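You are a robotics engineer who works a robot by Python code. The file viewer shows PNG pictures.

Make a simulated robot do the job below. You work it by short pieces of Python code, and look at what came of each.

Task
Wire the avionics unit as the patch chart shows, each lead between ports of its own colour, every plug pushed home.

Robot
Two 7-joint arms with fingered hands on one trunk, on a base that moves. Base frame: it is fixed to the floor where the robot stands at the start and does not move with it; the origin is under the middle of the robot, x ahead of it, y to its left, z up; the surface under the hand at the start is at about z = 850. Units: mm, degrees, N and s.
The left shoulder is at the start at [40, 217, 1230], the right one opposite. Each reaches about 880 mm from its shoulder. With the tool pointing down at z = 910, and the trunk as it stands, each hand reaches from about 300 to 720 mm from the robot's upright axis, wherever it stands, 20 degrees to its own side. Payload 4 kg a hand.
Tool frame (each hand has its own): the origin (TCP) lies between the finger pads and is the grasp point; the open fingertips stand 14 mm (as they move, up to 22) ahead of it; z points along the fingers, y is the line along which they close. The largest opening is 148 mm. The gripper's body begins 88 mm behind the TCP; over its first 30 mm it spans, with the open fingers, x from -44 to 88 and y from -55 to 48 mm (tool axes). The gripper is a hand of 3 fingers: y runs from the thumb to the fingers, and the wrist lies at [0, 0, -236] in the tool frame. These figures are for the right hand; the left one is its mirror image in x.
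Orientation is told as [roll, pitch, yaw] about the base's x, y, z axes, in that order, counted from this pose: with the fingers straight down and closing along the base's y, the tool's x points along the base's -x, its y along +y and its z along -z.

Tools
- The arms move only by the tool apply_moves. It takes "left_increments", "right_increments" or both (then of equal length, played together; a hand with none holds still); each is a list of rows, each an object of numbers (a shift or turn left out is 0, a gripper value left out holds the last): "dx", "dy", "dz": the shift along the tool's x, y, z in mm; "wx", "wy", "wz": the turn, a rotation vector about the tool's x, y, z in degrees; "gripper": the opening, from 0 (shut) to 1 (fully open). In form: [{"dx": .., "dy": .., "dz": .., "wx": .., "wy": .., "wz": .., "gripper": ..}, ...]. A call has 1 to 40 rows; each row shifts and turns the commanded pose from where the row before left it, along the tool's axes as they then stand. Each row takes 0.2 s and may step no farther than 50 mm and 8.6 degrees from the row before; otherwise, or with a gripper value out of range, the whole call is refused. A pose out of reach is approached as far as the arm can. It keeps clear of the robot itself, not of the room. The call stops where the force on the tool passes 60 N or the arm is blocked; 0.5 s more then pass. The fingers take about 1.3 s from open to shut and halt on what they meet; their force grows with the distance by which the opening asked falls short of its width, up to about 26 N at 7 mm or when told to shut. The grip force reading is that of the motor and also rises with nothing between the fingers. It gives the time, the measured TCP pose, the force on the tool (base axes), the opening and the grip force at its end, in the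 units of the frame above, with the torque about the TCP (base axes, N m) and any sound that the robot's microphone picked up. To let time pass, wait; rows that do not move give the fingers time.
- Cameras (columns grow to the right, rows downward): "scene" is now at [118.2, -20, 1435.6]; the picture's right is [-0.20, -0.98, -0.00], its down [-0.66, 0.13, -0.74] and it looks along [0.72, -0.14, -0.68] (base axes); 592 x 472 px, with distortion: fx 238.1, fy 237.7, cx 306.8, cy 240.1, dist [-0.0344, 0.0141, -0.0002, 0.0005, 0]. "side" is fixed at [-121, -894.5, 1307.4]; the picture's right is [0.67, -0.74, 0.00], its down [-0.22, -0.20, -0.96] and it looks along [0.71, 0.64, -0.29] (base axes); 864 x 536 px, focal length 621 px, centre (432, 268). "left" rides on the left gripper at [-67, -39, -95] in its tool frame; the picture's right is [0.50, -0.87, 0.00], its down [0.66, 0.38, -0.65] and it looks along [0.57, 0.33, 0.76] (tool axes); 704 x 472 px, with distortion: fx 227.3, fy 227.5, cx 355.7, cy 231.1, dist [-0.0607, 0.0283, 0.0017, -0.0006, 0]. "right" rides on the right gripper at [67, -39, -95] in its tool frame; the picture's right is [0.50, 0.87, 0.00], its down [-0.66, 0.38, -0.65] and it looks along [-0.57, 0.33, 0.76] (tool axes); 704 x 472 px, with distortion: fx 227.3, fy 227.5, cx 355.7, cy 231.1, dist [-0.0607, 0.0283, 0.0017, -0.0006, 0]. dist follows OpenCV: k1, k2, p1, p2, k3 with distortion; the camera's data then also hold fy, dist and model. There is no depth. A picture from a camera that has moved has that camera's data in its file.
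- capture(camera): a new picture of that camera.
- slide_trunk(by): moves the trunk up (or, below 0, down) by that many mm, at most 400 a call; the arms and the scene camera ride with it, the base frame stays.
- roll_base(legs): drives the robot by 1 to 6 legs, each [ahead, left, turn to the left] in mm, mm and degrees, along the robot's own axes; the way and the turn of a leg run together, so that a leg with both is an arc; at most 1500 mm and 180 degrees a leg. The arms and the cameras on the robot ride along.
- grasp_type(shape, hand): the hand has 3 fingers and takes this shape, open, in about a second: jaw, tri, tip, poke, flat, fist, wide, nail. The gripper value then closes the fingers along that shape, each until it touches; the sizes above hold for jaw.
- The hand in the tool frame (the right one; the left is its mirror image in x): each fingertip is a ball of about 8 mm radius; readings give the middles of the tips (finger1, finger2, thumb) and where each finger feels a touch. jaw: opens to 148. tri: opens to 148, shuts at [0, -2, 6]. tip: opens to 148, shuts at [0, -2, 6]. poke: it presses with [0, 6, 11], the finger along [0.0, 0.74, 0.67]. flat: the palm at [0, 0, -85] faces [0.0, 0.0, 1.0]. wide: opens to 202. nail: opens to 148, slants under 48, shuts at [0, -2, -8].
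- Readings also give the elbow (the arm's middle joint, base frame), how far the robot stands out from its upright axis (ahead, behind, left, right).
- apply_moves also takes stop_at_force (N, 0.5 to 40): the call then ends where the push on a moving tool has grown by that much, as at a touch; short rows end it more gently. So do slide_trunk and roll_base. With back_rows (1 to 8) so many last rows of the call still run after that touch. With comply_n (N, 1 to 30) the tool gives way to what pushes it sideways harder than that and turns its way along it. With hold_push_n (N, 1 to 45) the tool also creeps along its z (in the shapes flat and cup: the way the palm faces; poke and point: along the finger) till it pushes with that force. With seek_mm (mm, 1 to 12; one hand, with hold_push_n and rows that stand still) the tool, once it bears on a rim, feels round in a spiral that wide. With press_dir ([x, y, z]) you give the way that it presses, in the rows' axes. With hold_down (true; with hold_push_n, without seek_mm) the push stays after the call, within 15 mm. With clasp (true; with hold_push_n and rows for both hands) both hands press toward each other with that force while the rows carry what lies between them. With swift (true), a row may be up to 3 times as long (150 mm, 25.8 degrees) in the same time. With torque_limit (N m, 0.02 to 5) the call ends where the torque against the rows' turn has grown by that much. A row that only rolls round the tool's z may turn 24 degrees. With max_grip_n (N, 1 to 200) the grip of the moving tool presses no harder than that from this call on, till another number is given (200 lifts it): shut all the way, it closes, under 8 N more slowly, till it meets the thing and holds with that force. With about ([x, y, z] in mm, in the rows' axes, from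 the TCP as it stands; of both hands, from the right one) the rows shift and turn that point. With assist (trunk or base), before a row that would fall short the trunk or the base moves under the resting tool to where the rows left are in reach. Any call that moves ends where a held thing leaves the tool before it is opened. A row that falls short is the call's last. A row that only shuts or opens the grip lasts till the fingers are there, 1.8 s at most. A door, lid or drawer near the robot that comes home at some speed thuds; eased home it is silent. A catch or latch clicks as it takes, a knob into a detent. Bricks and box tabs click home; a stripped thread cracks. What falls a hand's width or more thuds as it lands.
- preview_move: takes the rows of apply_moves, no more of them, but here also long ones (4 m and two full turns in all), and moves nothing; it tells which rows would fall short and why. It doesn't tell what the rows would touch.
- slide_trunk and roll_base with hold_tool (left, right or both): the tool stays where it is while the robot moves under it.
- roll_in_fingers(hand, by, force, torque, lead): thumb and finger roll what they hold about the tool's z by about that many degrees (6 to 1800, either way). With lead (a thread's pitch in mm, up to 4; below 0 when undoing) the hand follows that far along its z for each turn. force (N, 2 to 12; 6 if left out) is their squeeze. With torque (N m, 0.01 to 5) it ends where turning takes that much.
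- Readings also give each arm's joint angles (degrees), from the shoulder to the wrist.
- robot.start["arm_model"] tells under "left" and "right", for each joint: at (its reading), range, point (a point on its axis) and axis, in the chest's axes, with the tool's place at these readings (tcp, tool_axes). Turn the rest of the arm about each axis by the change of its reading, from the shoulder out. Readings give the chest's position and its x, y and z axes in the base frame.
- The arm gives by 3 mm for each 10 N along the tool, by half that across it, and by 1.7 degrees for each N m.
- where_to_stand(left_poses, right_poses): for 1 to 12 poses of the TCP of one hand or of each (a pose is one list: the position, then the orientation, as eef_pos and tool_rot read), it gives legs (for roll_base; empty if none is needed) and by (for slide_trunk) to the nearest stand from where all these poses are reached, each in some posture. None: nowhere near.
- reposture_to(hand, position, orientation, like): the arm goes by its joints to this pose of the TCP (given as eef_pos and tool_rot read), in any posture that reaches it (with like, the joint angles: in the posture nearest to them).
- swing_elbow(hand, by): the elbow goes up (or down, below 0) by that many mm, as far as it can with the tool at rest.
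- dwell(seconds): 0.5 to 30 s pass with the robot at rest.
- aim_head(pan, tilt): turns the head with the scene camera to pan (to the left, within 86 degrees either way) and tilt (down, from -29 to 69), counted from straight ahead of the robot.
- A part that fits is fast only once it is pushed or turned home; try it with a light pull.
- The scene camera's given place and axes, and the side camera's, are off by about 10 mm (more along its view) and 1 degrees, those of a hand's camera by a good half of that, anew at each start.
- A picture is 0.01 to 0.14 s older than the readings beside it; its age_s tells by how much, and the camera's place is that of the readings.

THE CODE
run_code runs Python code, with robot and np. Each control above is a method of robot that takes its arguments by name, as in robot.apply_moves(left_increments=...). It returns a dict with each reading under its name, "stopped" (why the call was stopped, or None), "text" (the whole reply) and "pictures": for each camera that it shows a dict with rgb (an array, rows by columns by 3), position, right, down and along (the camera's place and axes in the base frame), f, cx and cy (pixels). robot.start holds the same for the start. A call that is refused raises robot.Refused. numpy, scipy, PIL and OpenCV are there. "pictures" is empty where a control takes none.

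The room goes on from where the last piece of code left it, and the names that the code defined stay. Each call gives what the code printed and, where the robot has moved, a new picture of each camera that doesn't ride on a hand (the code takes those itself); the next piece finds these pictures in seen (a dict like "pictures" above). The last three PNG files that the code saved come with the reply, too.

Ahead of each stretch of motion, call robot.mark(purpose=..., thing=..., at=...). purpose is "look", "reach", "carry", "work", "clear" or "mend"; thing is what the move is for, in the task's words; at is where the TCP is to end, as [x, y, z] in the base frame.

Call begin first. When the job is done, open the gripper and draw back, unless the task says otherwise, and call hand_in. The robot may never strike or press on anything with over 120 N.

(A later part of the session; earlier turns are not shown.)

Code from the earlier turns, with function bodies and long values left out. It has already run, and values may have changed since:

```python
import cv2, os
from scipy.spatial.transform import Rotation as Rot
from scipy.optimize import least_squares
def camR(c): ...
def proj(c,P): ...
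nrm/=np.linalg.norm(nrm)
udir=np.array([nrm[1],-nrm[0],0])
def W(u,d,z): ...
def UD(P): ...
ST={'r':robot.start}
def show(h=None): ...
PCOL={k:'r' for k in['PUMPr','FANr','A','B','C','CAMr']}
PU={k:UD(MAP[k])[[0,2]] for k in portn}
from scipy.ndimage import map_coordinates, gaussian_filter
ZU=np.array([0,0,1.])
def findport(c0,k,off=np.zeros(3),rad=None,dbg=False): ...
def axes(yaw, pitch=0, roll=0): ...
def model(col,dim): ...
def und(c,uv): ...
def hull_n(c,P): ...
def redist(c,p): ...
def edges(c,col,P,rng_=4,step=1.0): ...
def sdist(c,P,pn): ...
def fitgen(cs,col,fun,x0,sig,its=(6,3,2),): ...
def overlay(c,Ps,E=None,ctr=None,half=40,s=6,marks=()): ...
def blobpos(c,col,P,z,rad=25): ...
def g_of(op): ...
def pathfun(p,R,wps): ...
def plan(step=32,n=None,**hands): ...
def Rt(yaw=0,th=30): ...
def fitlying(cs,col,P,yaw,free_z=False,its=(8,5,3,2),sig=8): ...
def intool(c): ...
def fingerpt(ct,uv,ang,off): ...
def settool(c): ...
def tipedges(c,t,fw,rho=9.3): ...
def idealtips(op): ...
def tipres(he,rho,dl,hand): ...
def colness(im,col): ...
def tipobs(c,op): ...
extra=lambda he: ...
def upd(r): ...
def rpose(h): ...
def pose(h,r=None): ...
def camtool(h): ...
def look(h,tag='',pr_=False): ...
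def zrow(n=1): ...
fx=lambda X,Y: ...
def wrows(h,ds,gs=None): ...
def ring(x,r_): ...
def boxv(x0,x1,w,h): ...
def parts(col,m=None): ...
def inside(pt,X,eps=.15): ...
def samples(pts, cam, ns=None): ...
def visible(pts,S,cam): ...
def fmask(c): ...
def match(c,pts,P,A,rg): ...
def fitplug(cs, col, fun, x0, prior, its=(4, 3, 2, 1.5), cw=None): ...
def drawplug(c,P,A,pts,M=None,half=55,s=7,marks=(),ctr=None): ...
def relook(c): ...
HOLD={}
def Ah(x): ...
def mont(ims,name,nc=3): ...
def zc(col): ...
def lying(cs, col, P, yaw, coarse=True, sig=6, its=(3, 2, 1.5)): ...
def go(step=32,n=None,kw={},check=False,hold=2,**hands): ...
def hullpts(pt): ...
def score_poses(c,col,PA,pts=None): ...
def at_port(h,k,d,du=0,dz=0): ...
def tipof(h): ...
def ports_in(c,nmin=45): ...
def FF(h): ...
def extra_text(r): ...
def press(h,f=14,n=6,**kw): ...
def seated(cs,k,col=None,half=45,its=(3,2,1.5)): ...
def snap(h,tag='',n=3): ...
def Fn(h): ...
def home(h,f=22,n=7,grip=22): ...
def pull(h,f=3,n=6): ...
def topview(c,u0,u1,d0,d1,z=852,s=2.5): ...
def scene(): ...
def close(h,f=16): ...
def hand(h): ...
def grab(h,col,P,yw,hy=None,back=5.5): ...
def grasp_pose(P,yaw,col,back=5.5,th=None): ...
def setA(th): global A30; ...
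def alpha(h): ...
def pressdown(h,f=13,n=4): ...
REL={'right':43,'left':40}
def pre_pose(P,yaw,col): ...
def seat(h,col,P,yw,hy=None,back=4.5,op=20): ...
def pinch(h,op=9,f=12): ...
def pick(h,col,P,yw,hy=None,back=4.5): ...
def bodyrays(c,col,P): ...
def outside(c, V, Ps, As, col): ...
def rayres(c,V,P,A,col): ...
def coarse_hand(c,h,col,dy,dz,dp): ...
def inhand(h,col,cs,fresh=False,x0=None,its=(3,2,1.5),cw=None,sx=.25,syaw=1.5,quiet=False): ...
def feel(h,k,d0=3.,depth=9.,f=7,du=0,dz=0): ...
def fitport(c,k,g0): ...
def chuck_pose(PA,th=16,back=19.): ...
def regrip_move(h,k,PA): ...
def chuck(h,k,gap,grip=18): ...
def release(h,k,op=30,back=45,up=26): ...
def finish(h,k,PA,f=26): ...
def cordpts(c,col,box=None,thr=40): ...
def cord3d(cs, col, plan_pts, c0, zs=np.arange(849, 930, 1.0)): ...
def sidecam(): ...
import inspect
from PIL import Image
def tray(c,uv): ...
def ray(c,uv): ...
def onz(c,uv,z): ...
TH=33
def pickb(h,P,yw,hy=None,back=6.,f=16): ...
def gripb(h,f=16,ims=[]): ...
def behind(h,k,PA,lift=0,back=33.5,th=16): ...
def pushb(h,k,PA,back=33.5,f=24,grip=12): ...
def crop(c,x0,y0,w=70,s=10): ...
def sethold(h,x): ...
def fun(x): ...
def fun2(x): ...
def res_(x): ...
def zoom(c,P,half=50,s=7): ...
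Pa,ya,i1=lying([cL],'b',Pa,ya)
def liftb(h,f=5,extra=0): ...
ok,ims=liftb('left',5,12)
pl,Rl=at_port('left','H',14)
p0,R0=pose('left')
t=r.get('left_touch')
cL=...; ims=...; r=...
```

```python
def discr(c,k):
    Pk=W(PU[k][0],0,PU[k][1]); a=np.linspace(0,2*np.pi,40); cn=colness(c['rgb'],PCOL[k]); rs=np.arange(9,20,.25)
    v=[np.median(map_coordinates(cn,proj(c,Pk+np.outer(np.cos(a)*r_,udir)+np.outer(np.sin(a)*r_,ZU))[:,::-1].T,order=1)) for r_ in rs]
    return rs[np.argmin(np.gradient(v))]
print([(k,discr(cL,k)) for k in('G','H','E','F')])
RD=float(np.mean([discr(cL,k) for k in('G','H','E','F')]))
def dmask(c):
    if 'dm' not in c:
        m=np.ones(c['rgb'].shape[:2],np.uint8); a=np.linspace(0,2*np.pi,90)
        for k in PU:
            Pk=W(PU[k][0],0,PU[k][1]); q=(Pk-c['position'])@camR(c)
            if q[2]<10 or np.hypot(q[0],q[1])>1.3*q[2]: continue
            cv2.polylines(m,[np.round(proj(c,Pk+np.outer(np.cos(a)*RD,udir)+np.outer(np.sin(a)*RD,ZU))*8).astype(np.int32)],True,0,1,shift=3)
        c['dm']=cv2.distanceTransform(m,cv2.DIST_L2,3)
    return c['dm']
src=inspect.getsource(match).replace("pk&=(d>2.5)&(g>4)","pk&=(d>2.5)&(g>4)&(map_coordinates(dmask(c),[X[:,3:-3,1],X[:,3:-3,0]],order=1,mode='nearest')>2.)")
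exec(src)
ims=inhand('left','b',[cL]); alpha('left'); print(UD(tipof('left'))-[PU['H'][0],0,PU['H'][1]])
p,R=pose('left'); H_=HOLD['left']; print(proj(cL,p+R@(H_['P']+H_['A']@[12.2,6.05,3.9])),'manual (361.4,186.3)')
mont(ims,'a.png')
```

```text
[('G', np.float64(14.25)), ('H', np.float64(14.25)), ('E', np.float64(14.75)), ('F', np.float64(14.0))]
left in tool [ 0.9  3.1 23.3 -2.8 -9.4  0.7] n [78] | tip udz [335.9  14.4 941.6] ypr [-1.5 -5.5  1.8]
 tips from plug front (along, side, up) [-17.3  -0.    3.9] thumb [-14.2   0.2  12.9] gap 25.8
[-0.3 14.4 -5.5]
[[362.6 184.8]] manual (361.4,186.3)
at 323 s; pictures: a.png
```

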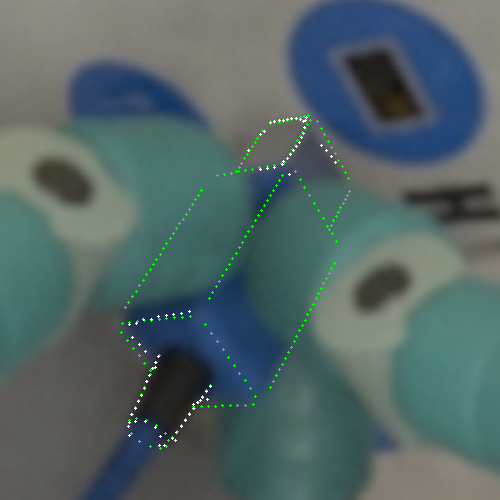

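```python
sethold('left',[.7,3.1,23.2,-2.0,-9.2,.7])
d_,c_,im=feel('left','H',2.5,9,6); mont([im],'a.png')
```

```text
feel H stopped in row 7 (left hand): the force on the tool changed  of 7 tip-port [-1.5 -3.5  0.9] F [ 0.6 -1.4  0.6] None
 tips [[-12.7, 5.7, 5.9], [14.6, 5.9, 6.5], [0.0, -1.8, 4.0]] touch [[-7.4, 5.3, 5.5], [8.1, 6.0, 6.3], [0.2, 4.3, 7.0]] gf 7.1 F [1.3, -0.8, 0.6]
at 325 s; pictures: scene, side, a.png
```

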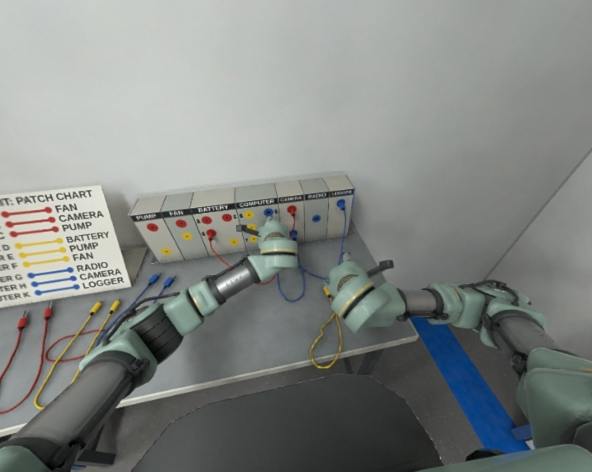

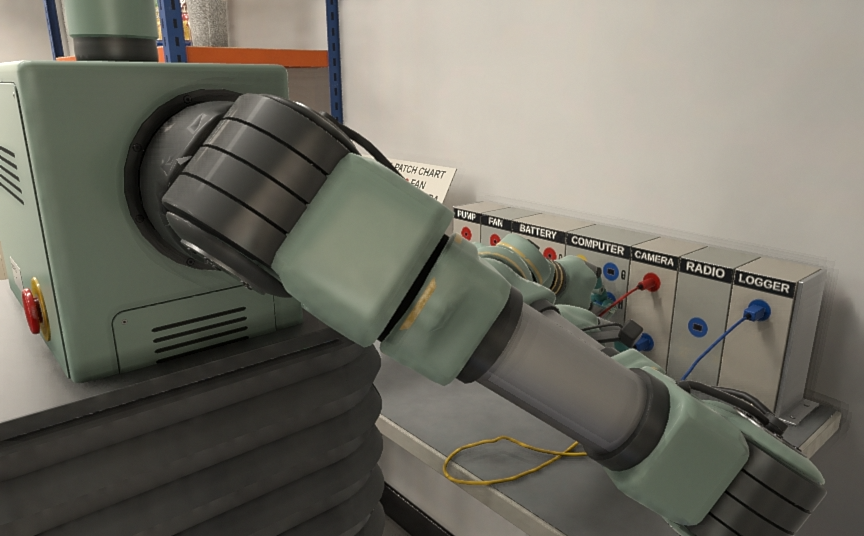

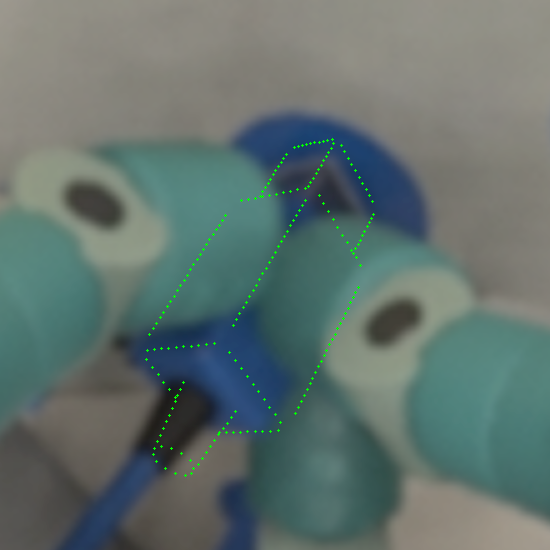

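```python
R=pose('left')[1]
r=upd(robot.apply_moves(left_increments=[dict(dx=0.) for _ in range(5)],hold_push_n=10,press_dir=[float(v) for v in R.T@nrm],max_grip_n=11)); hand('left'); print(Fn('left'),extra_text(r))
c=look('left','deeper',True); x,PA,im=fitport(c,'H',7); mont([im],'a.png'); print(UD(tipof('left')))
```

```text
tips [[-13.7, 5.3, 5.4], [12.8, 6.2, 6.2], [-0.2, 0.3, 2.1]] touch [[-8.0, 5.3, 6.2], [7.4, 6.1, 5.5], [-0.2, 4.5, 5.7]] gf 11.1 F [-9.8, 2.1, 2.9] 
[-0.9 10.   2.9] []
left ports ['BATy', 'D', 'E', 'F', 'G'] vis-read [-2.5  0.8 -0.5] maxres 0.23059884997206836
in port H gap,yaw,pitch,du,dz [ 7.8 -0.6  1.3 -0.  -0.2] n 71
[335.4  -5.9 948.9]
at 327 s; pictures: scene, side, a.png
```

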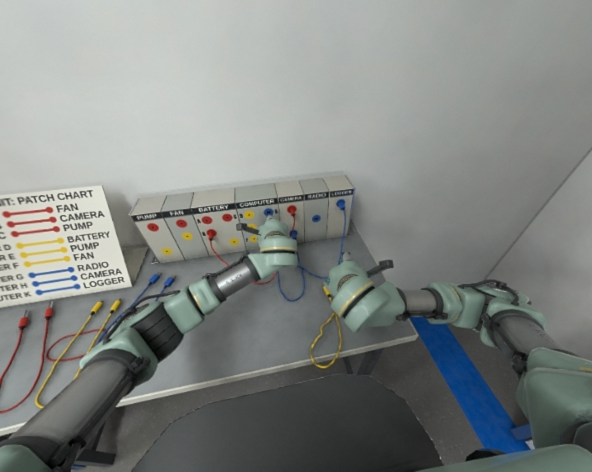

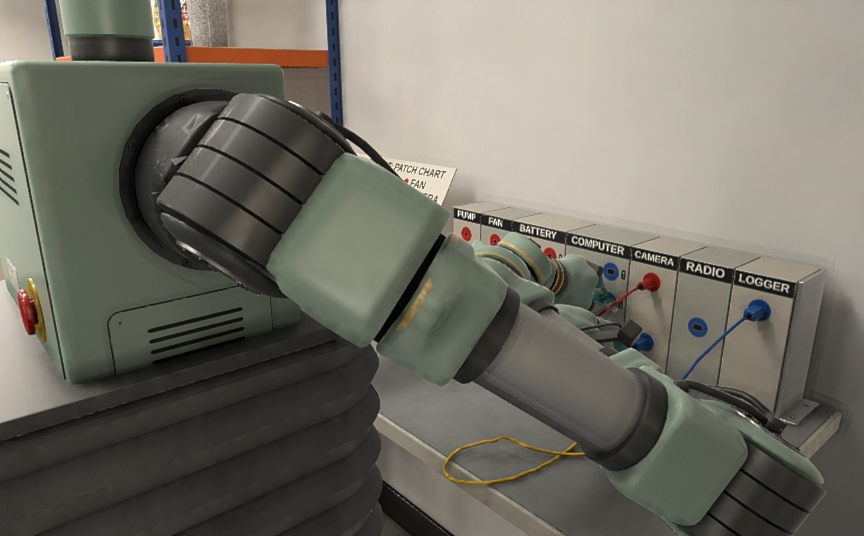

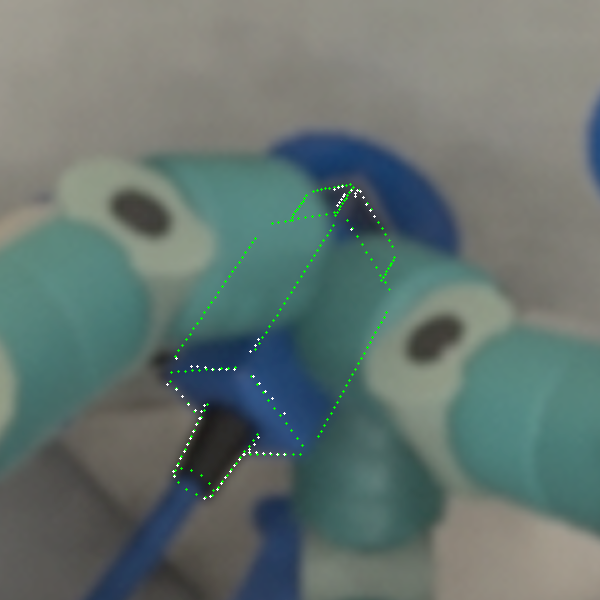

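```python
sn=home('left',20,6,22); hand('left')
c=look('left','home',True); x,PA,im=fitport(c,'H',4); mont([im],'a.png')
```

```text
STOPPED: stopped in row 4 (left hand): the held thing left the tool; the commanded pose is now the measured one
home t 327.7 F [-1.5  0.9 -0.6] tip d -13.5 ['stopped in row 4 (left hand): the held thing left the tool; the commanded pose is now the measured one'] gf 18.8
 tips [[-5.1, -7.4, 1.3], [4.4, -4.6, 0.4], [-0.4, 14.2, -5.3]] touch None gf 18.8 F [-0.7, 1.6, -0.6] 
left ports ['BATy', 'D', 'E', 'F', 'G'] vis-read [-1.3 -0.3  0.1] maxres 0.18220465508866823
in port H gap,yaw,pitch,du,dz [11.2  0.2 -5.7  0.   0. ] n 5
at 329 s; pictures: scene, side, a.png
```

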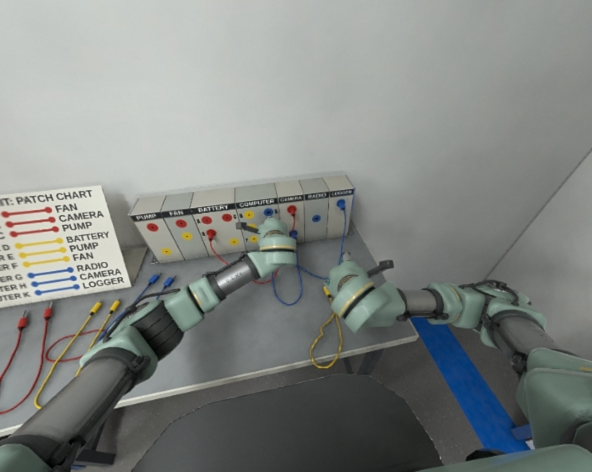

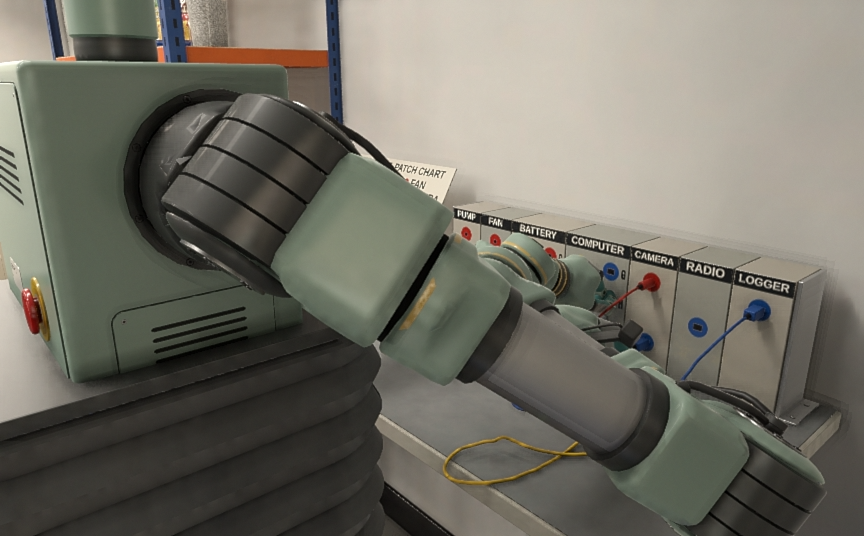

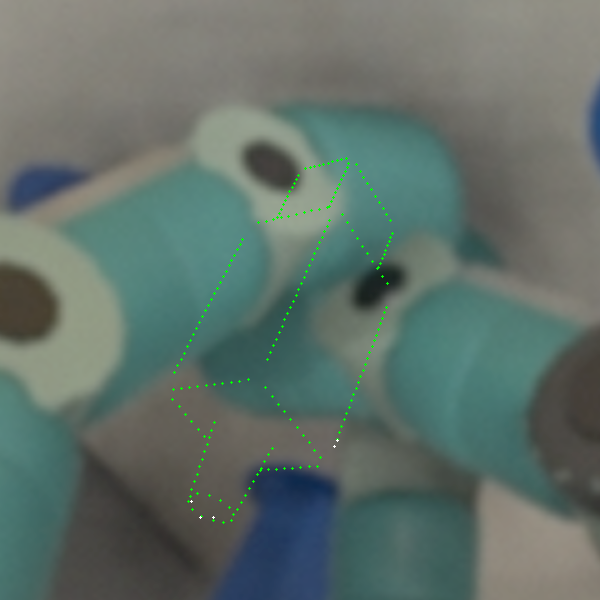

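```python
robot.mark(purpose='mend',thing='blue plug that dropped from port H',at=list(W(320,75,935)))
HOLD.pop('left',None); p0,R0=pose('left')
r=go(step=12,left=dict(wp=[(p0-nrm*18,R0),(W(322,72,940),Rt(4,26))],op=40),kw=dict(max_grip_n=8)); show('left'); hand('left')
cL=look('left','drop'); cR=look('right','drop'); cS=scene()
Image.fromarray(cv2.resize(cL['rgb'],None,fx=2,fy=2,interpolation=cv2.INTER_CUBIC)).save('c.png')
mont([topview(c,200,520,-10,300,855,2.2) for c in(cS,cR,cL)],'b.png',3)
```

```text
left udz [325.6  72.2 941.9] rot [-3.7  0.2  3.8] F [0.9, 0.7, 0.7] open 39.7 gf 0.0 q [  50.    6.  -69.   90.   19. -100.  -77.] elb [  82.  391. 1007.]
 tips [[-23.8, 14.0, 5.4], [24.2, 14.3, 6.2], [0.3, -27.9, 6.0]] touch None gf 0.0 F [0.9, 0.7, 0.7]
at 332 s; pictures: scene, side, c.png, b.png
```

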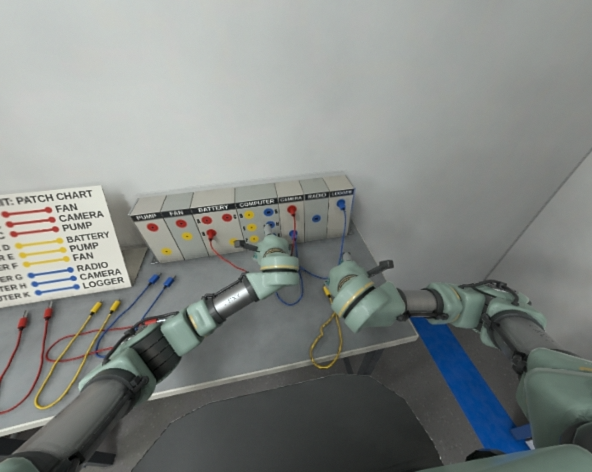

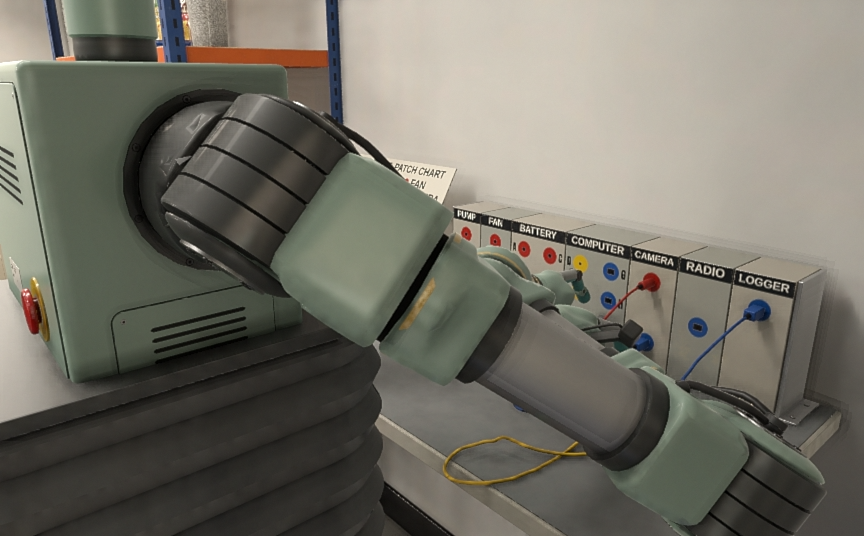

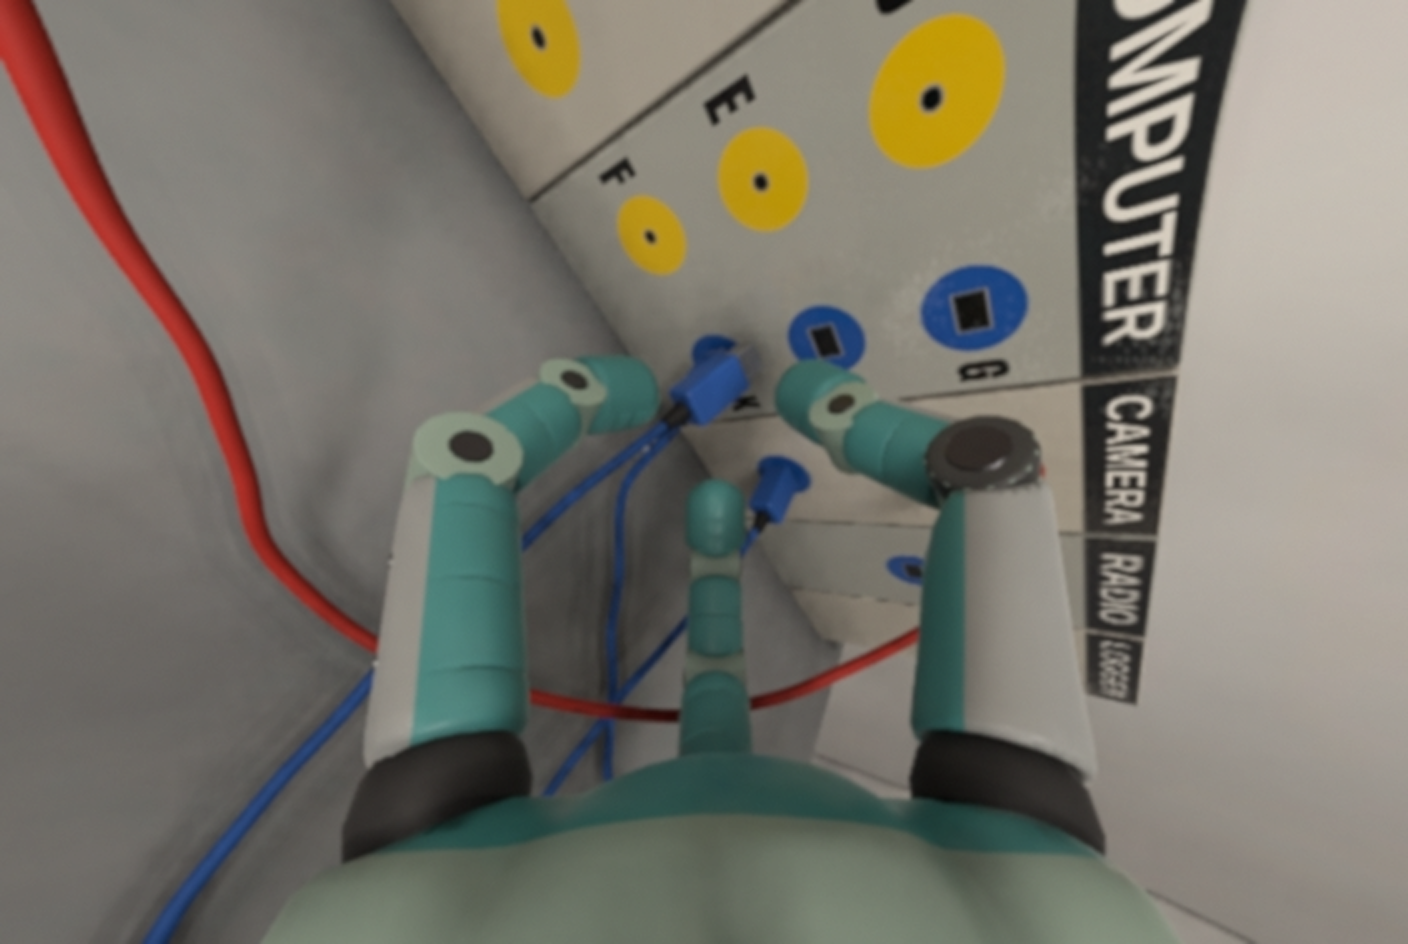

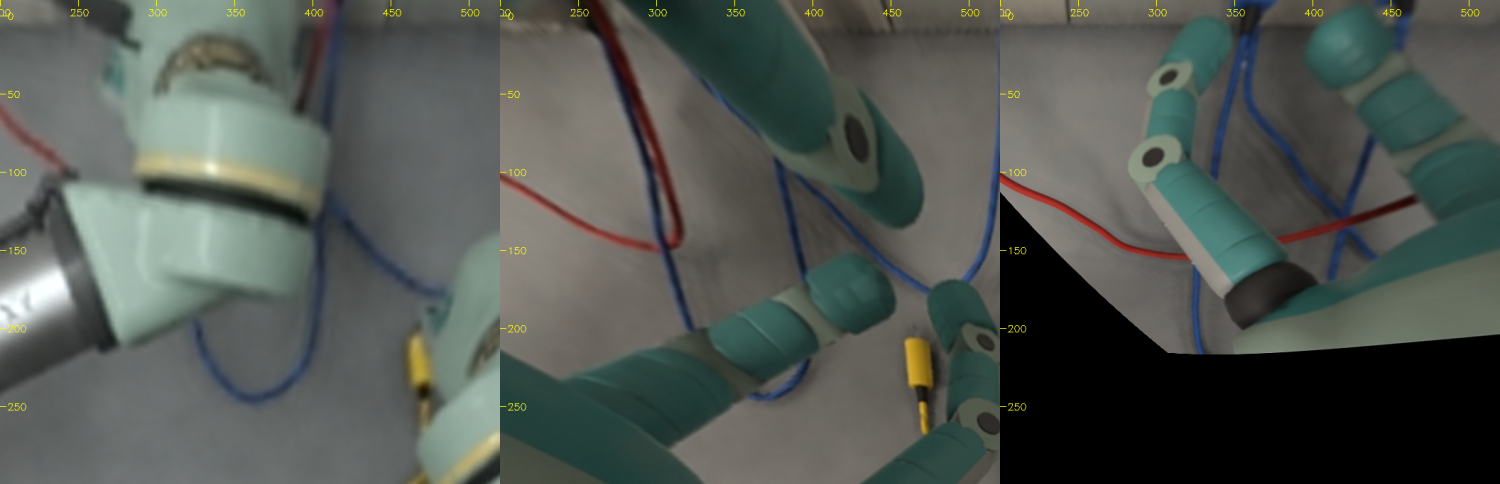

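```python
PK=W(PU['K'][0],0,PU['K'][1]); pts=parts('b')
def fun3(x):
    # x: du at K's rear edge, along-shift of the front, yaw, pitch, roll, lift
    A=axes(x[2],x[3],x[4]); e=PK-nrm*28+ZU*6.4+udir*x[0]; return e+A[:,2]*(6.4+x[5])+A[:,0]*x[1],A,pts
G=[np.array([du,a_,yw,pi,0,0]) for du in np.arange(-6,6.1,1.5) for a_ in np.arange(8,26,1.5) for yw in(-12,-6,0,6) for pi in np.arange(8,36,4)]
s_=score_poses(cL,'b',[fun3(x)[:2] for x in G],pts); o=np.argsort(-s_)[:4]; print([(G[i],round(s_[i],1)) for i in o])
x0=G[o[0]]; x,M,f=fitplug([cL],'b',fun3,x0,lambda x:np.r_[(x[:2]-x0[:2])/4,(x[2:4]-x0[2:4])/8,x[4]/4,x[5]/.5],(3,2,1.5)); print(x)
P_,A_,_=fun3(x); print('front',UD(P_),'tip',UD(P_+A_[:,0]*12.2),'rear',UD(P_-A_[:,0]*26.8))
mont([drawplug(cL,*fun3(x),M[0],half=40,s=8),crop(cL,315,155,80,8)],'a.png',2)
```

```text
[(array([-6., 14., -6., 16.,  0.,  0.]), np.float64(144.4)), (array([-6. , 15.5,  0. , 28. ,  0. ,  0. ]), np.float64(138.6)), (array([-6., 14., -6., 20.,  0.,  0.]), np.float64(136.8)), (array([-6. , 12.5, -6. , 12. ,  0. ,  0. ]), np.float64(136.4))]
[-6.2 14.2 -4.1 21.  -1.1  0.1]
front [330.7  17.1 914.8] tip [331.5   5.7 919.2] rear [328.9  42.  905.2]
at 332 s; pictures: a.png
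```

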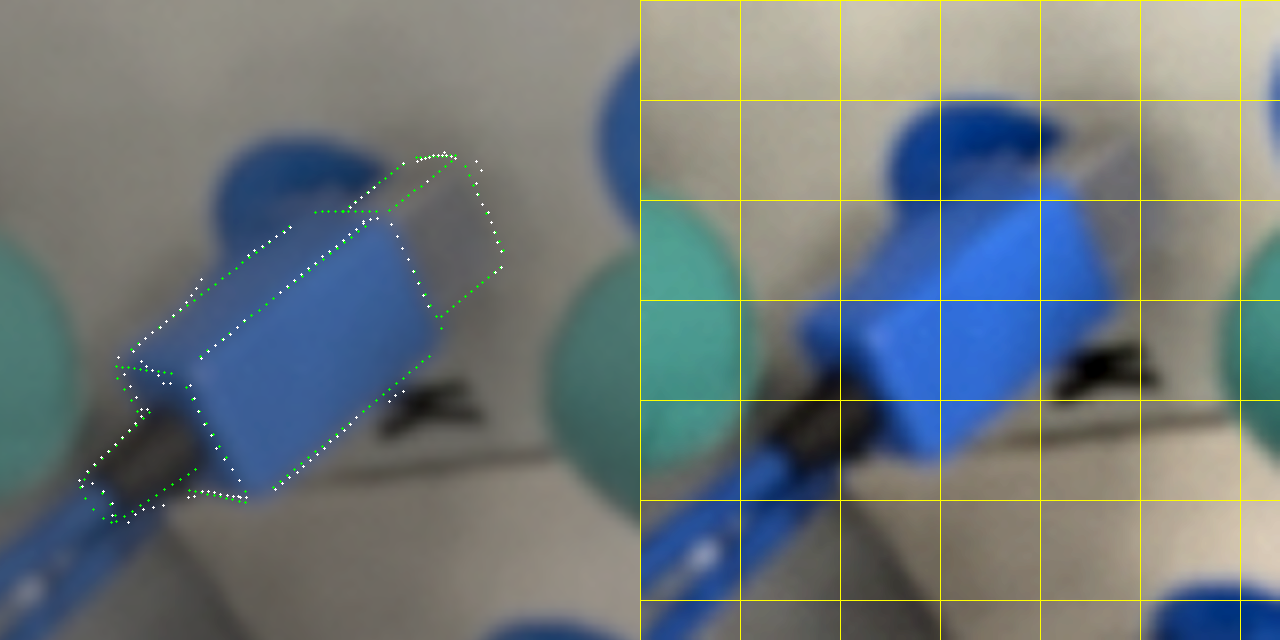

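```python
R=Rt(-4,10); G_=P_-A_[:,0]*21-A_[:,2]*1.5; p=G_-R@np.array([0,7.8,6.])
robot.mark(purpose='mend',thing='blue plug resting on plug K',at=list(p))
r=go(step=12,check=True,left=dict(wp=[(p-nrm*12+ZU*11,R),(p,R)],op=25)); show('left'); hand('left')
cL=look('left','onK',True)
x,M,f=fitplug([cL],'b',fun3,x,lambda y,x0=x.copy():np.r_[(y[:2]-x0[:2])/4,(y[2:4]-x0[2:4])/8,y[4]/4,y[5]/.5],(4,3,2,1.5)); print(x)
P_,A_,_=fun3(x); p,R=pose('left'); print('pinch from front',A_.T@(p+R@[0,7.8,6]-P_))
mont([drawplug(cL,*fun3(x),M[0],half=45,s=7),crop(cL,310,155,90,7)],'a.png',2)
```

```text
left udz [330.4  41.4 916.1] rot [-20.1   0.1  -4.2] F [-3.3, 0.9, -0.5] open 24.2 gf 0.0 q [ 51.   9. -82.  79.  -8. -77. -66.] elb [  65.  394. 1007.]
 tips [[-18.8, 9.5, 6.0], [17.1, 9.0, 5.6], [0.1, -20.4, 6.0]] touch [[-13.1, 10.6, 6.7], [15.5, 8.0, 14.0], None] gf 0.0 F [-3.3, 0.9, -0.5] 
left ports ['D', 'E', 'F', 'G', 'H'] vis-read [-2.3  0.6 -0.4] maxres 0.40631965572464424
[ -4.3  14.   -4.6  17.4 -11.8  -0.1]
pinch from front [-22.2   1.4   0.2]
at 336 s; pictures: scene, side, a.png
```

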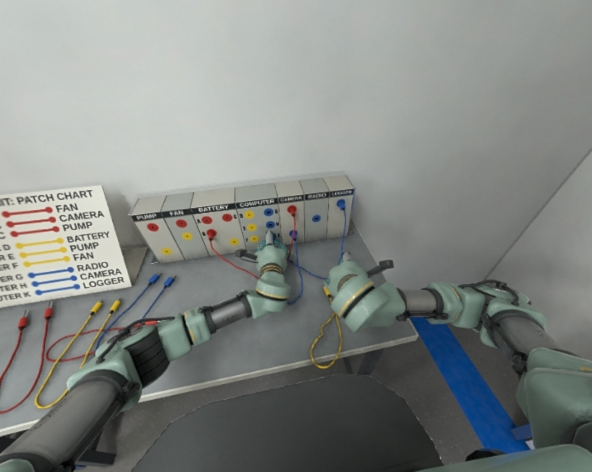

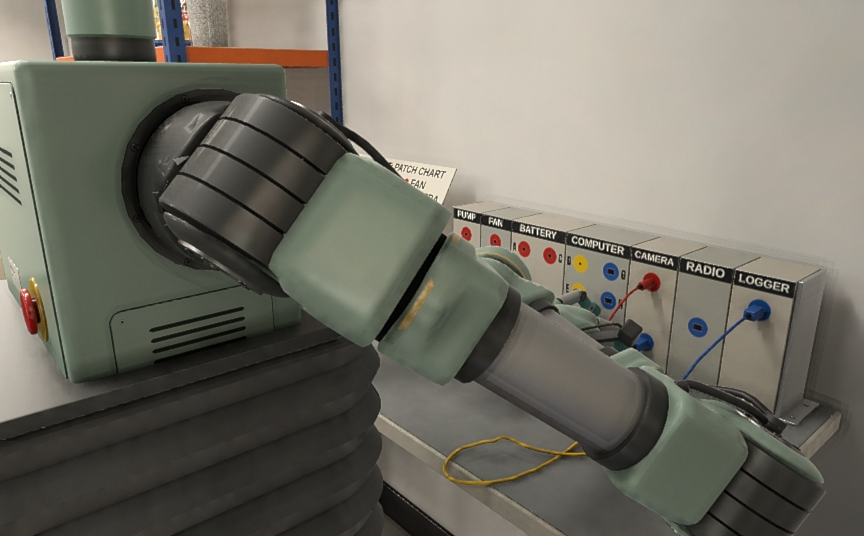

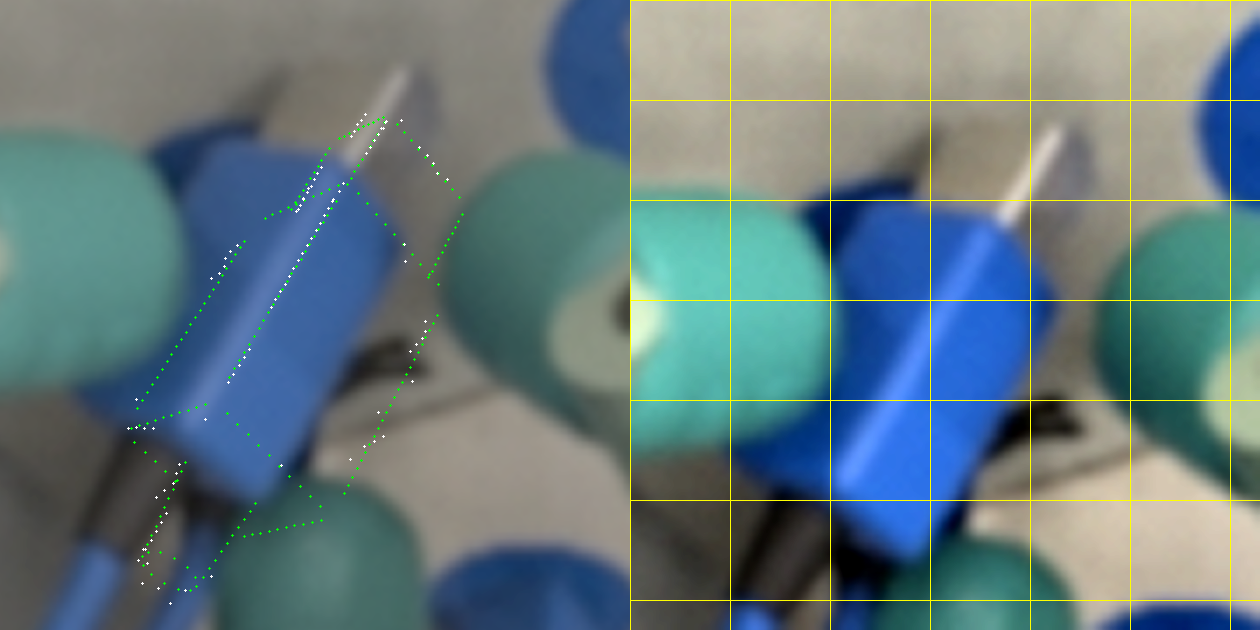

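```python
def fun4(x):
    A=axes(x[3],x[4],x[5]); return W(*x[:3]),A,pts
x0_,y0_=310,155
def px(a,b): return (x0_+(a-630)/7-.43,y0_+b/7-.43)
# landmarks read from the crop: front corners (lower-left, ridge, right), rear corners (left, ridge, right), relief end, pin corners
obs=[px(872,203),px(1000,215),px(1060,305),px(728,445),px(840,492),px(918,562),px(750,608),px(945,122),px(1062,125)]
best=[]
for nm,C in [('rolled',[(0,-7.3,-6.4,),(0,7.3,-6.4)]),('x',None)][:1]:
    for tag,c3 in [('roll left',[(7.3,6.4),(-7.3,6.4),(-7.3,-6.4)]),('upright',[(7.3,-6.4),(7.3,6.4),(-7.3,6.4)])]:
        S=np.array([(0,)+q for q in c3]+[(-26.8,)+q for q in c3]+[(-37.3,0,0)]+[(12.2,q[0]*6.05/7.3,q[1]*3.9/6.4) for q in c3[:2]])
        f=least_squares(lambda x:(proj(cL,fun4(x)[0]+S@fun4(x)[1].T)-obs).ravel(),[326,17,912,-4,18,-70 if tag=='roll left' else 0]); print(tag,f.x,np.abs(f.fun).mean()); best.append(f.x)
ims=[]
for b in best:
    x4,M,f=fitplug([cL],'b',fun4,b,lambda y,b=b:(y-b)/[3,3,3,6,6,12],(3,2,1.5)); print(x4,len(M[0]['idx']),f.cost); ims.append(drawplug(cL,*fun4(x4),M[0],half=45,s=7))
    P4,A4,_=fun4(x4); print('tips in plug',[A4.T@(p+R@q-P4) for q in np.array(ST['r']['left_fingertips'])],'tip',UD(P4+A4[:,0]*12.2))
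mont(ims,'a.png',2)
```

```text
roll left [323.7  16.2 913.8   7.3  29.  -84.8] 0.5668607064561021
upright [324.7  15.8 913.5   6.3  28.5  10.1] 1.1796048255112577
[322.8  17.1 915.   13.7  35.  -83.6] 144 23.117869580733352
tips in plug [array([-18.4,   0.9,  17.4]), array([-27.3,  -9.8, -15.7]), array([ -2.2, -25.7,   0.7])] tip [320.4   7.4 922. ]
[323.2  16.7 914.8  14.3  35.6   0.3] 133 21.100201564002436
tips in plug [array([-18.4,  18. ,   1.4]), array([-27.5, -15.9,   8.7]), array([-2.1, -1.4, 26. ])] tip [320.7   7.1 922. ]
at 336 s; pictures: a.png
```

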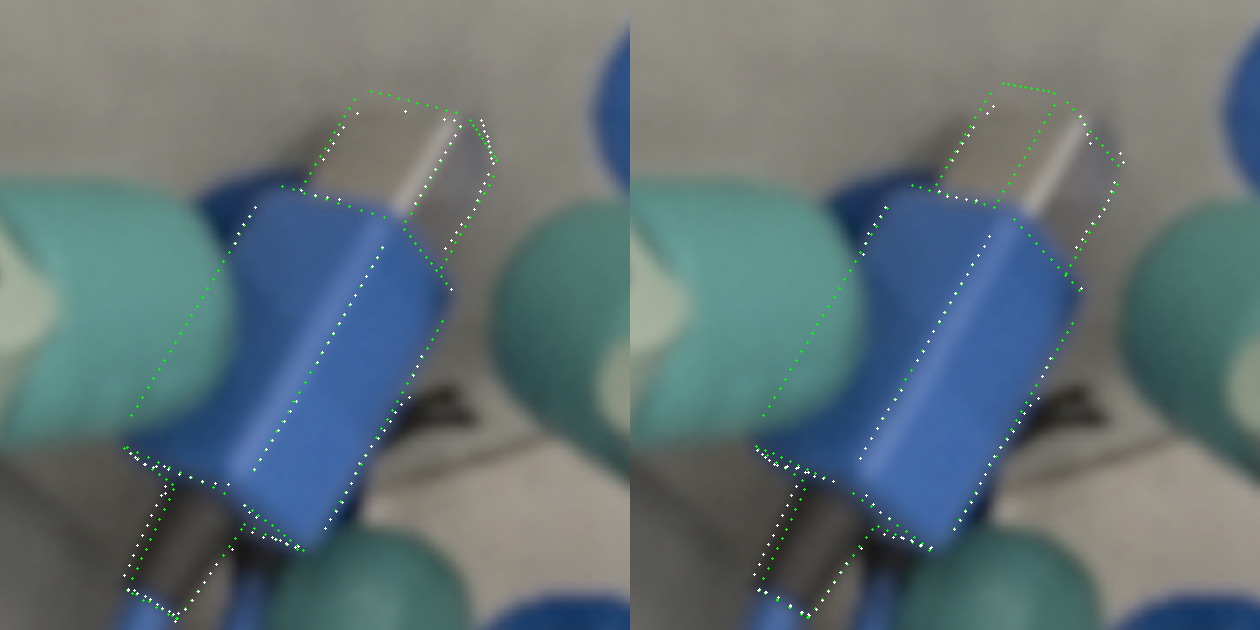

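```python
r=upd(robot.apply_moves(left_increments=wrows('left',[ZU*2.5-nrm*.8,ZU*2,-udir*1.5,-udir*1.5,0*ZU,0*ZU],[None,g_of(7),None,None,None,None]),max_grip_n=4)); hand('left'); print(r['left_opening'])
cL=look('left','onK2',True)
mont([crop(cL,310,155,90,7)],'a.png',2)
```

```text
tips [[-15.9, 7.3, 4.8], [11.5, 5.6, 3.7], [0.2, -9.0, 3.9]] touch [[-9.6, 7.7, 6.5], [4.9, 3.6, 3.1], None] gf 3.9 F [0.2, -0.2, 0.5] 
15.1
left ports ['D', 'E', 'F', 'G', 'H'] vis-read [-2.2  0.9 -0.5] maxres 0.3643527256250536
at 337 s; pictures: scene, side, a.png
```

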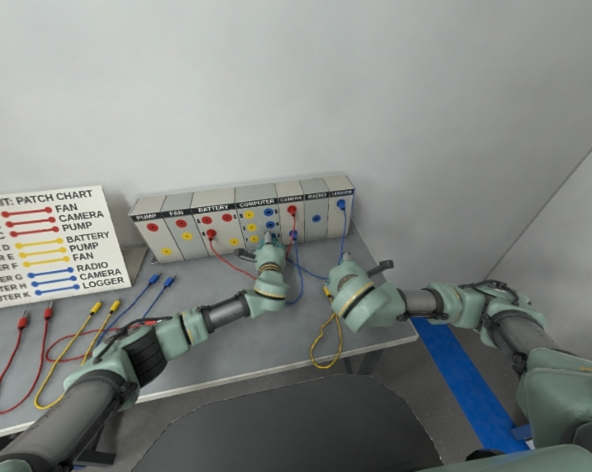

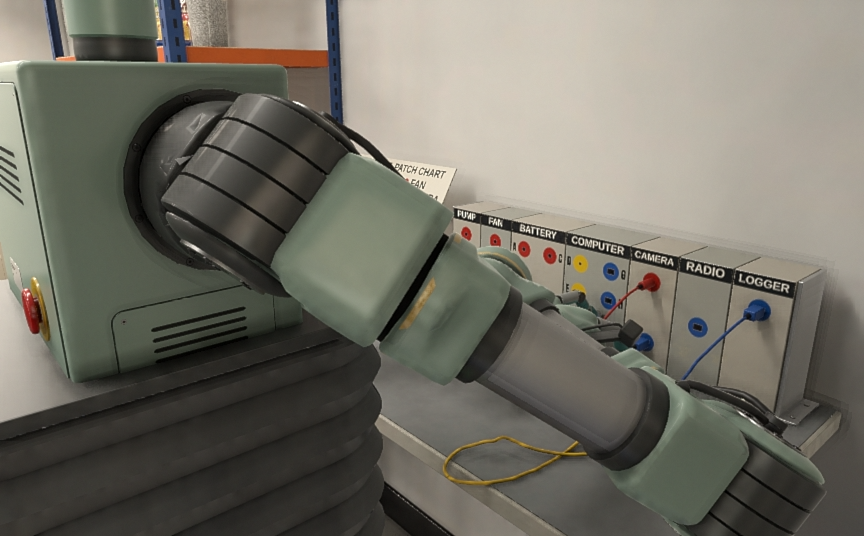

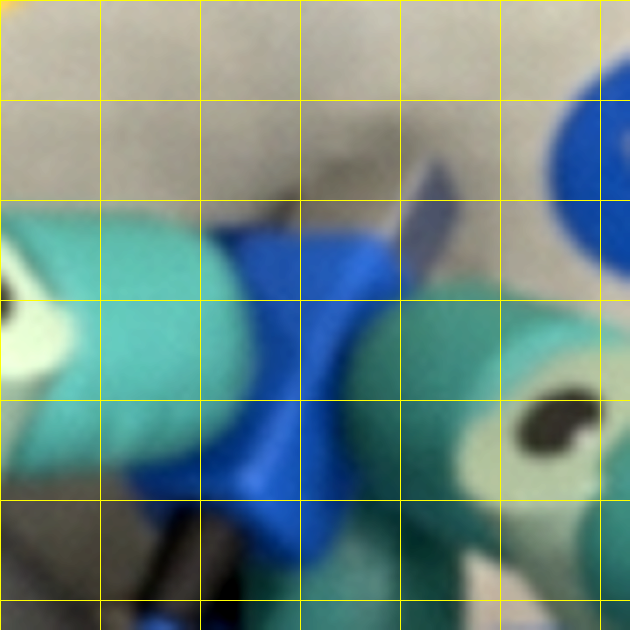

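```python
p0,R0=pose('left')
r=go(step=12,left=dict(wp=[(p0+ZU*8-udir*8-nrm*6,R0),(W(296,62,905),Rt(0,28)),(W(283,72,885),Rt(2,38))])); hand('left')
cL=look('left','side',True); p,R=pose('left')
def fun5(x):
    setA(40); return p+R@x[:3],R@Ah(x),pts
G=[np.array([0,y_,z_,0,pi,ro]) for y_ in np.arange(-12,4,1.2) for z_ in np.arange(16,30,1.2) for pi in np.arange(-16,12,4) for ro in(-90,-70)]
s_=score_poses(cL,'b',[fun5(x)[:2] for x in G],pts); o=np.argsort(-s_)[:4]; print([(G[i],round(s_[i],1)) for i in o])
x0=G[o[0]]; x5,M,f=fitplug([cL],'b',fun5,x0,lambda x:np.r_[(x[0]-Ah(x)[0,0]*20)/.5,(x[1:3]-x0[1:3])/4,x[3]/5,(x[4]-x0[4])/8,(x[5]-x0[5])/10],(3,2,1.5)); print(x5)
P5,A5,_=fun5(x5); print(UD(P5),UD(P5-A5[:,0]*26.8),[A5.T@(p+R@q-P5) for q in np.array(ST['r']['left_fingertips'])])
mont([drawplug(cL,*fun5(x5),M[0],half=45,s=7),crop(cL,310,155,90,7)],'a.png',2)
```

```text
tips [[-15.9, 7.3, 4.8], [11.6, 4.8, 3.7], [0.2, -9.0, 3.9]] touch [[-10.3, 7.8, 5.3], [4.9, 3.5, 3.1], None] gf 4.4 F [-0.2, -0.6, 0.1] 
left ports ['BATy', 'E', 'F', 'G', 'H', 'RAD'] vis-read [-2.5 -0.4  0.4] maxres 0.14450345295858824
[(array([  0. ,   3.6,  24.4,   0. , -16. , -70. ]), np.float64(60.8)), (array([  0. ,   1.2,  29.2,   0. , -16. , -70. ]), np.float64(54.7)), (array([  0. ,   3.6,  25.6,   0. , -16. , -70. ]), np.float64(54.2)), (array([  0. ,  -3.6,  24.4,   0. ,  -4. , -90. ]), np.float64(53.6))]
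[  0.5   4.9  24.5  -1.5 -20.2 -74.3]
[282.4  56.1 867.1] [282.7  81.5 875.5] [array([-19.8,   0.2,  16.5]), array([-19.3, -10.1,  -9.1]), array([-14.7, -19.3,   5.5])]
at 342 s; pictures: scene, side, a.png
```

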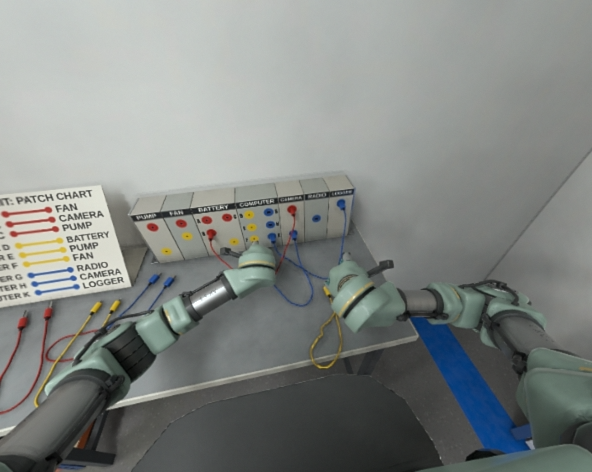

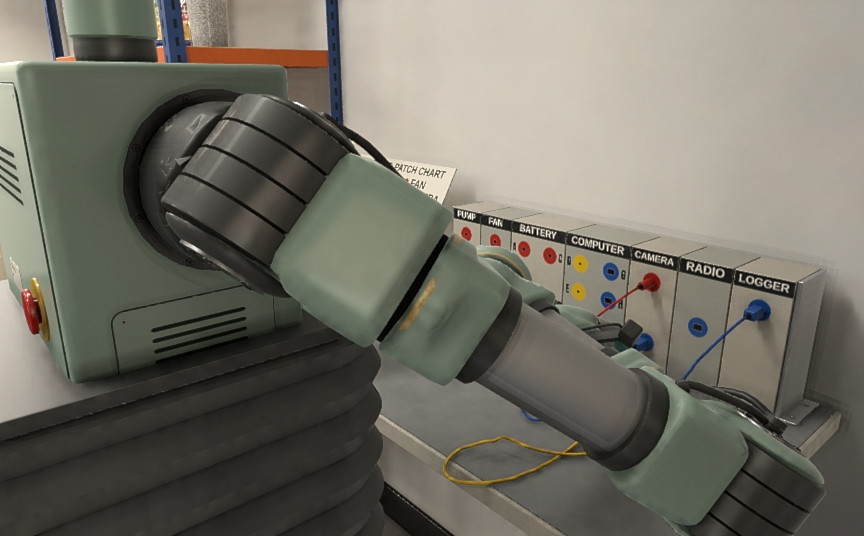

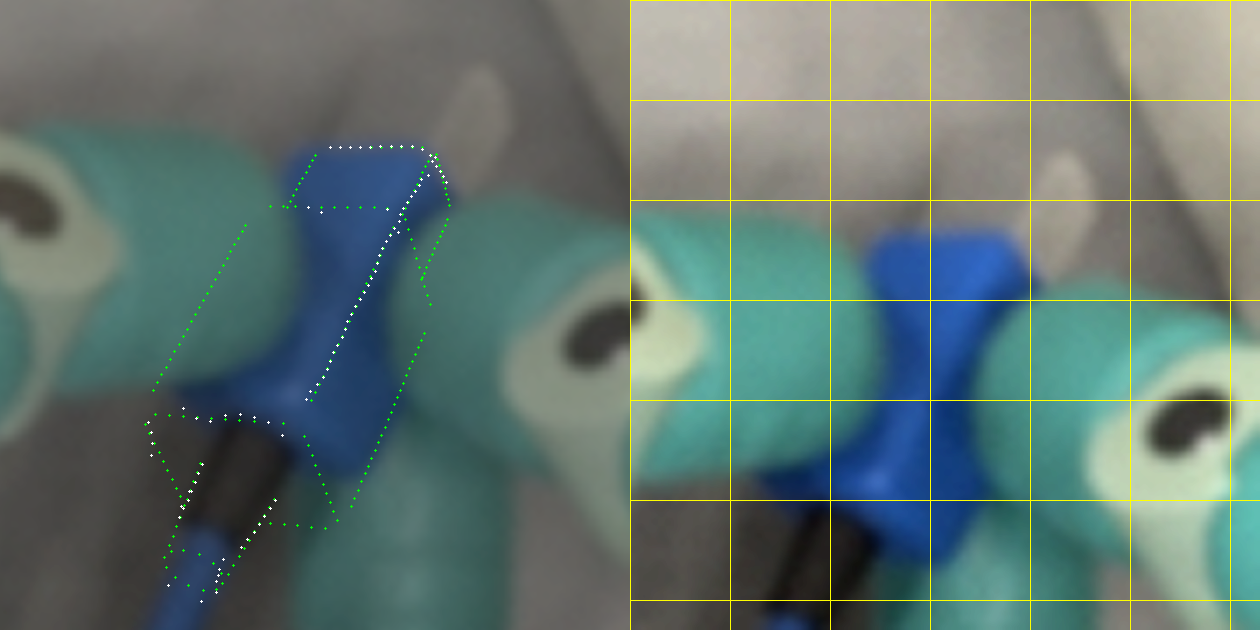

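```python
obs=[px(868,235),px(1010,230),px(1047,290),px(756,478),px(878,486),px(940,570),px(792,608),px(1062,148),px(1098,198)]
c3=[(7.3,6.4),(-7.3,6.4),(-7.3,-6.4)]
S=np.array([(0,)+q for q in c3]+[(-26.8,)+q for q in c3]+[(-37.3,0,0)]+[(12.2,q[0]*6.05/7.3,q[1]*3.9/6.4) for q in c3[1:]])
S[:6,1:]*=.93
tc=np.array(ST['r']['left_touch'][:2]); mid=tc.mean(0)
def rs(x):
    P,A,_=fun5(x); q=A.T@(p+R@mid-P); return np.r_[(proj(cL,P+S@A.T)-obs).ravel(),q[2]/1.]
f=least_squares(rs,[-2,-4,22,0,-5,-75]); x5=f.x; print(x5,f.fun)
P5,A5,_=fun5(x5); print(UD(P5),UD(P5-A5[:,0]*26.8),Rot.from_matrix(axes(0).T@A5).as_euler('ZYX',degrees=True)*[1,-1,1]); print([A5.T@(p+R@q-P5) for q in np.array(ST['r']['left_fingertips'])],[A5.T@(p+R@q-P5) for q in tc])
mont([drawplug(cL,*fun5(x5),half=45,s=7)],'a.png',2)
```

```text
[ -5.   -2.4  24.6   7.4  -9.2 -80.2] [ 1.5 -1.3 -0.8 -0.8  1.6  3.5 -1.1 -1.3 -0.1 -0.5  0.5 -0.9  0.1  2.3 -0.7 -1.4 -1.2  0.1  1. ]
[276.8  51.7 872.8] [281.1  78.  876.2] [  9.4  -7.3 -80.3]
[array([-20.4,   0.2,  13.7]), array([-23.6,  -6.6, -12.9]), array([-15. , -16.6,  -0.8])] [array([-21. ,   0.1,   8.1]), array([-22.6,  -7. ,  -6.1])]
at 342 s; pictures: a.png
```

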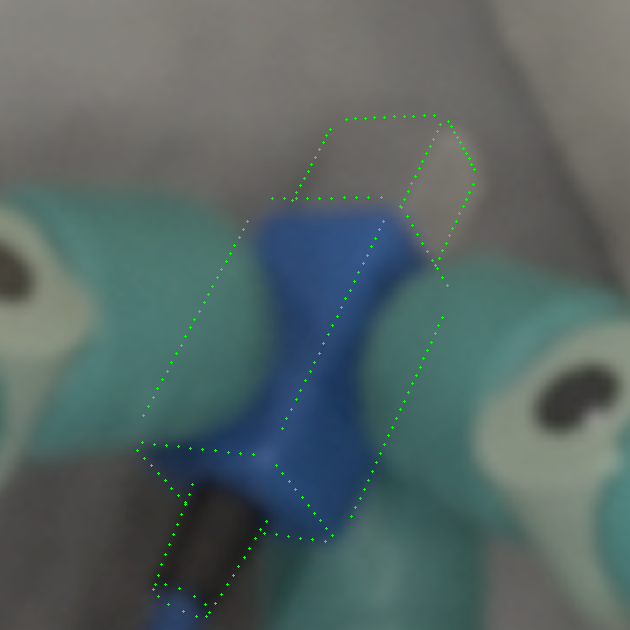

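```python
robot.mark(purpose='mend',thing='blue plug, set down and tipped flat',at=list(W(303,62,878)))
D=[-ZU*8,-ZU*7.5,-ZU*3.5,0*ZU,ZU*4,ZU*3.5+nrm*5+udir*3,nrm*4+udir*5,udir*2.5,udir*4+ZU*3,udir*4.5+ZU*2,udir*4+ZU*.5,0*ZU,0*ZU]
r=upd(robot.apply_moves(left_increments=wrows('left',D,[None]*4+[g_of(42)]+[None]*8))); hand('left'); print(extra_text(r))
cL=look('left','tip',True); show('left')
mont([crop(cL,295,140,120,6)],'a.png',2)
```

```text
tips [[-26.4, 14.5, 6.8], [25.2, 14.1, 6.1], [0.1, -28.8, 6.3]] touch None gf 0.0 F [-0.6, 0.4, -0.1] 
[]
left ports ['E', 'F', 'H'] vis-read [-2.7  0.2 -0.3] maxres 0.14826441881038477
left udz [305.5  64.  880.1] rot [8.1 0.  1.9] F [-0.6, 0.4, -0.1] open 42.6 gf 0.0 q [ 53.   9. -71.  84.  30. -92. -80.] elb [  64.  382. 1020.]
at 345 s; pictures: scene, side, a.png
```

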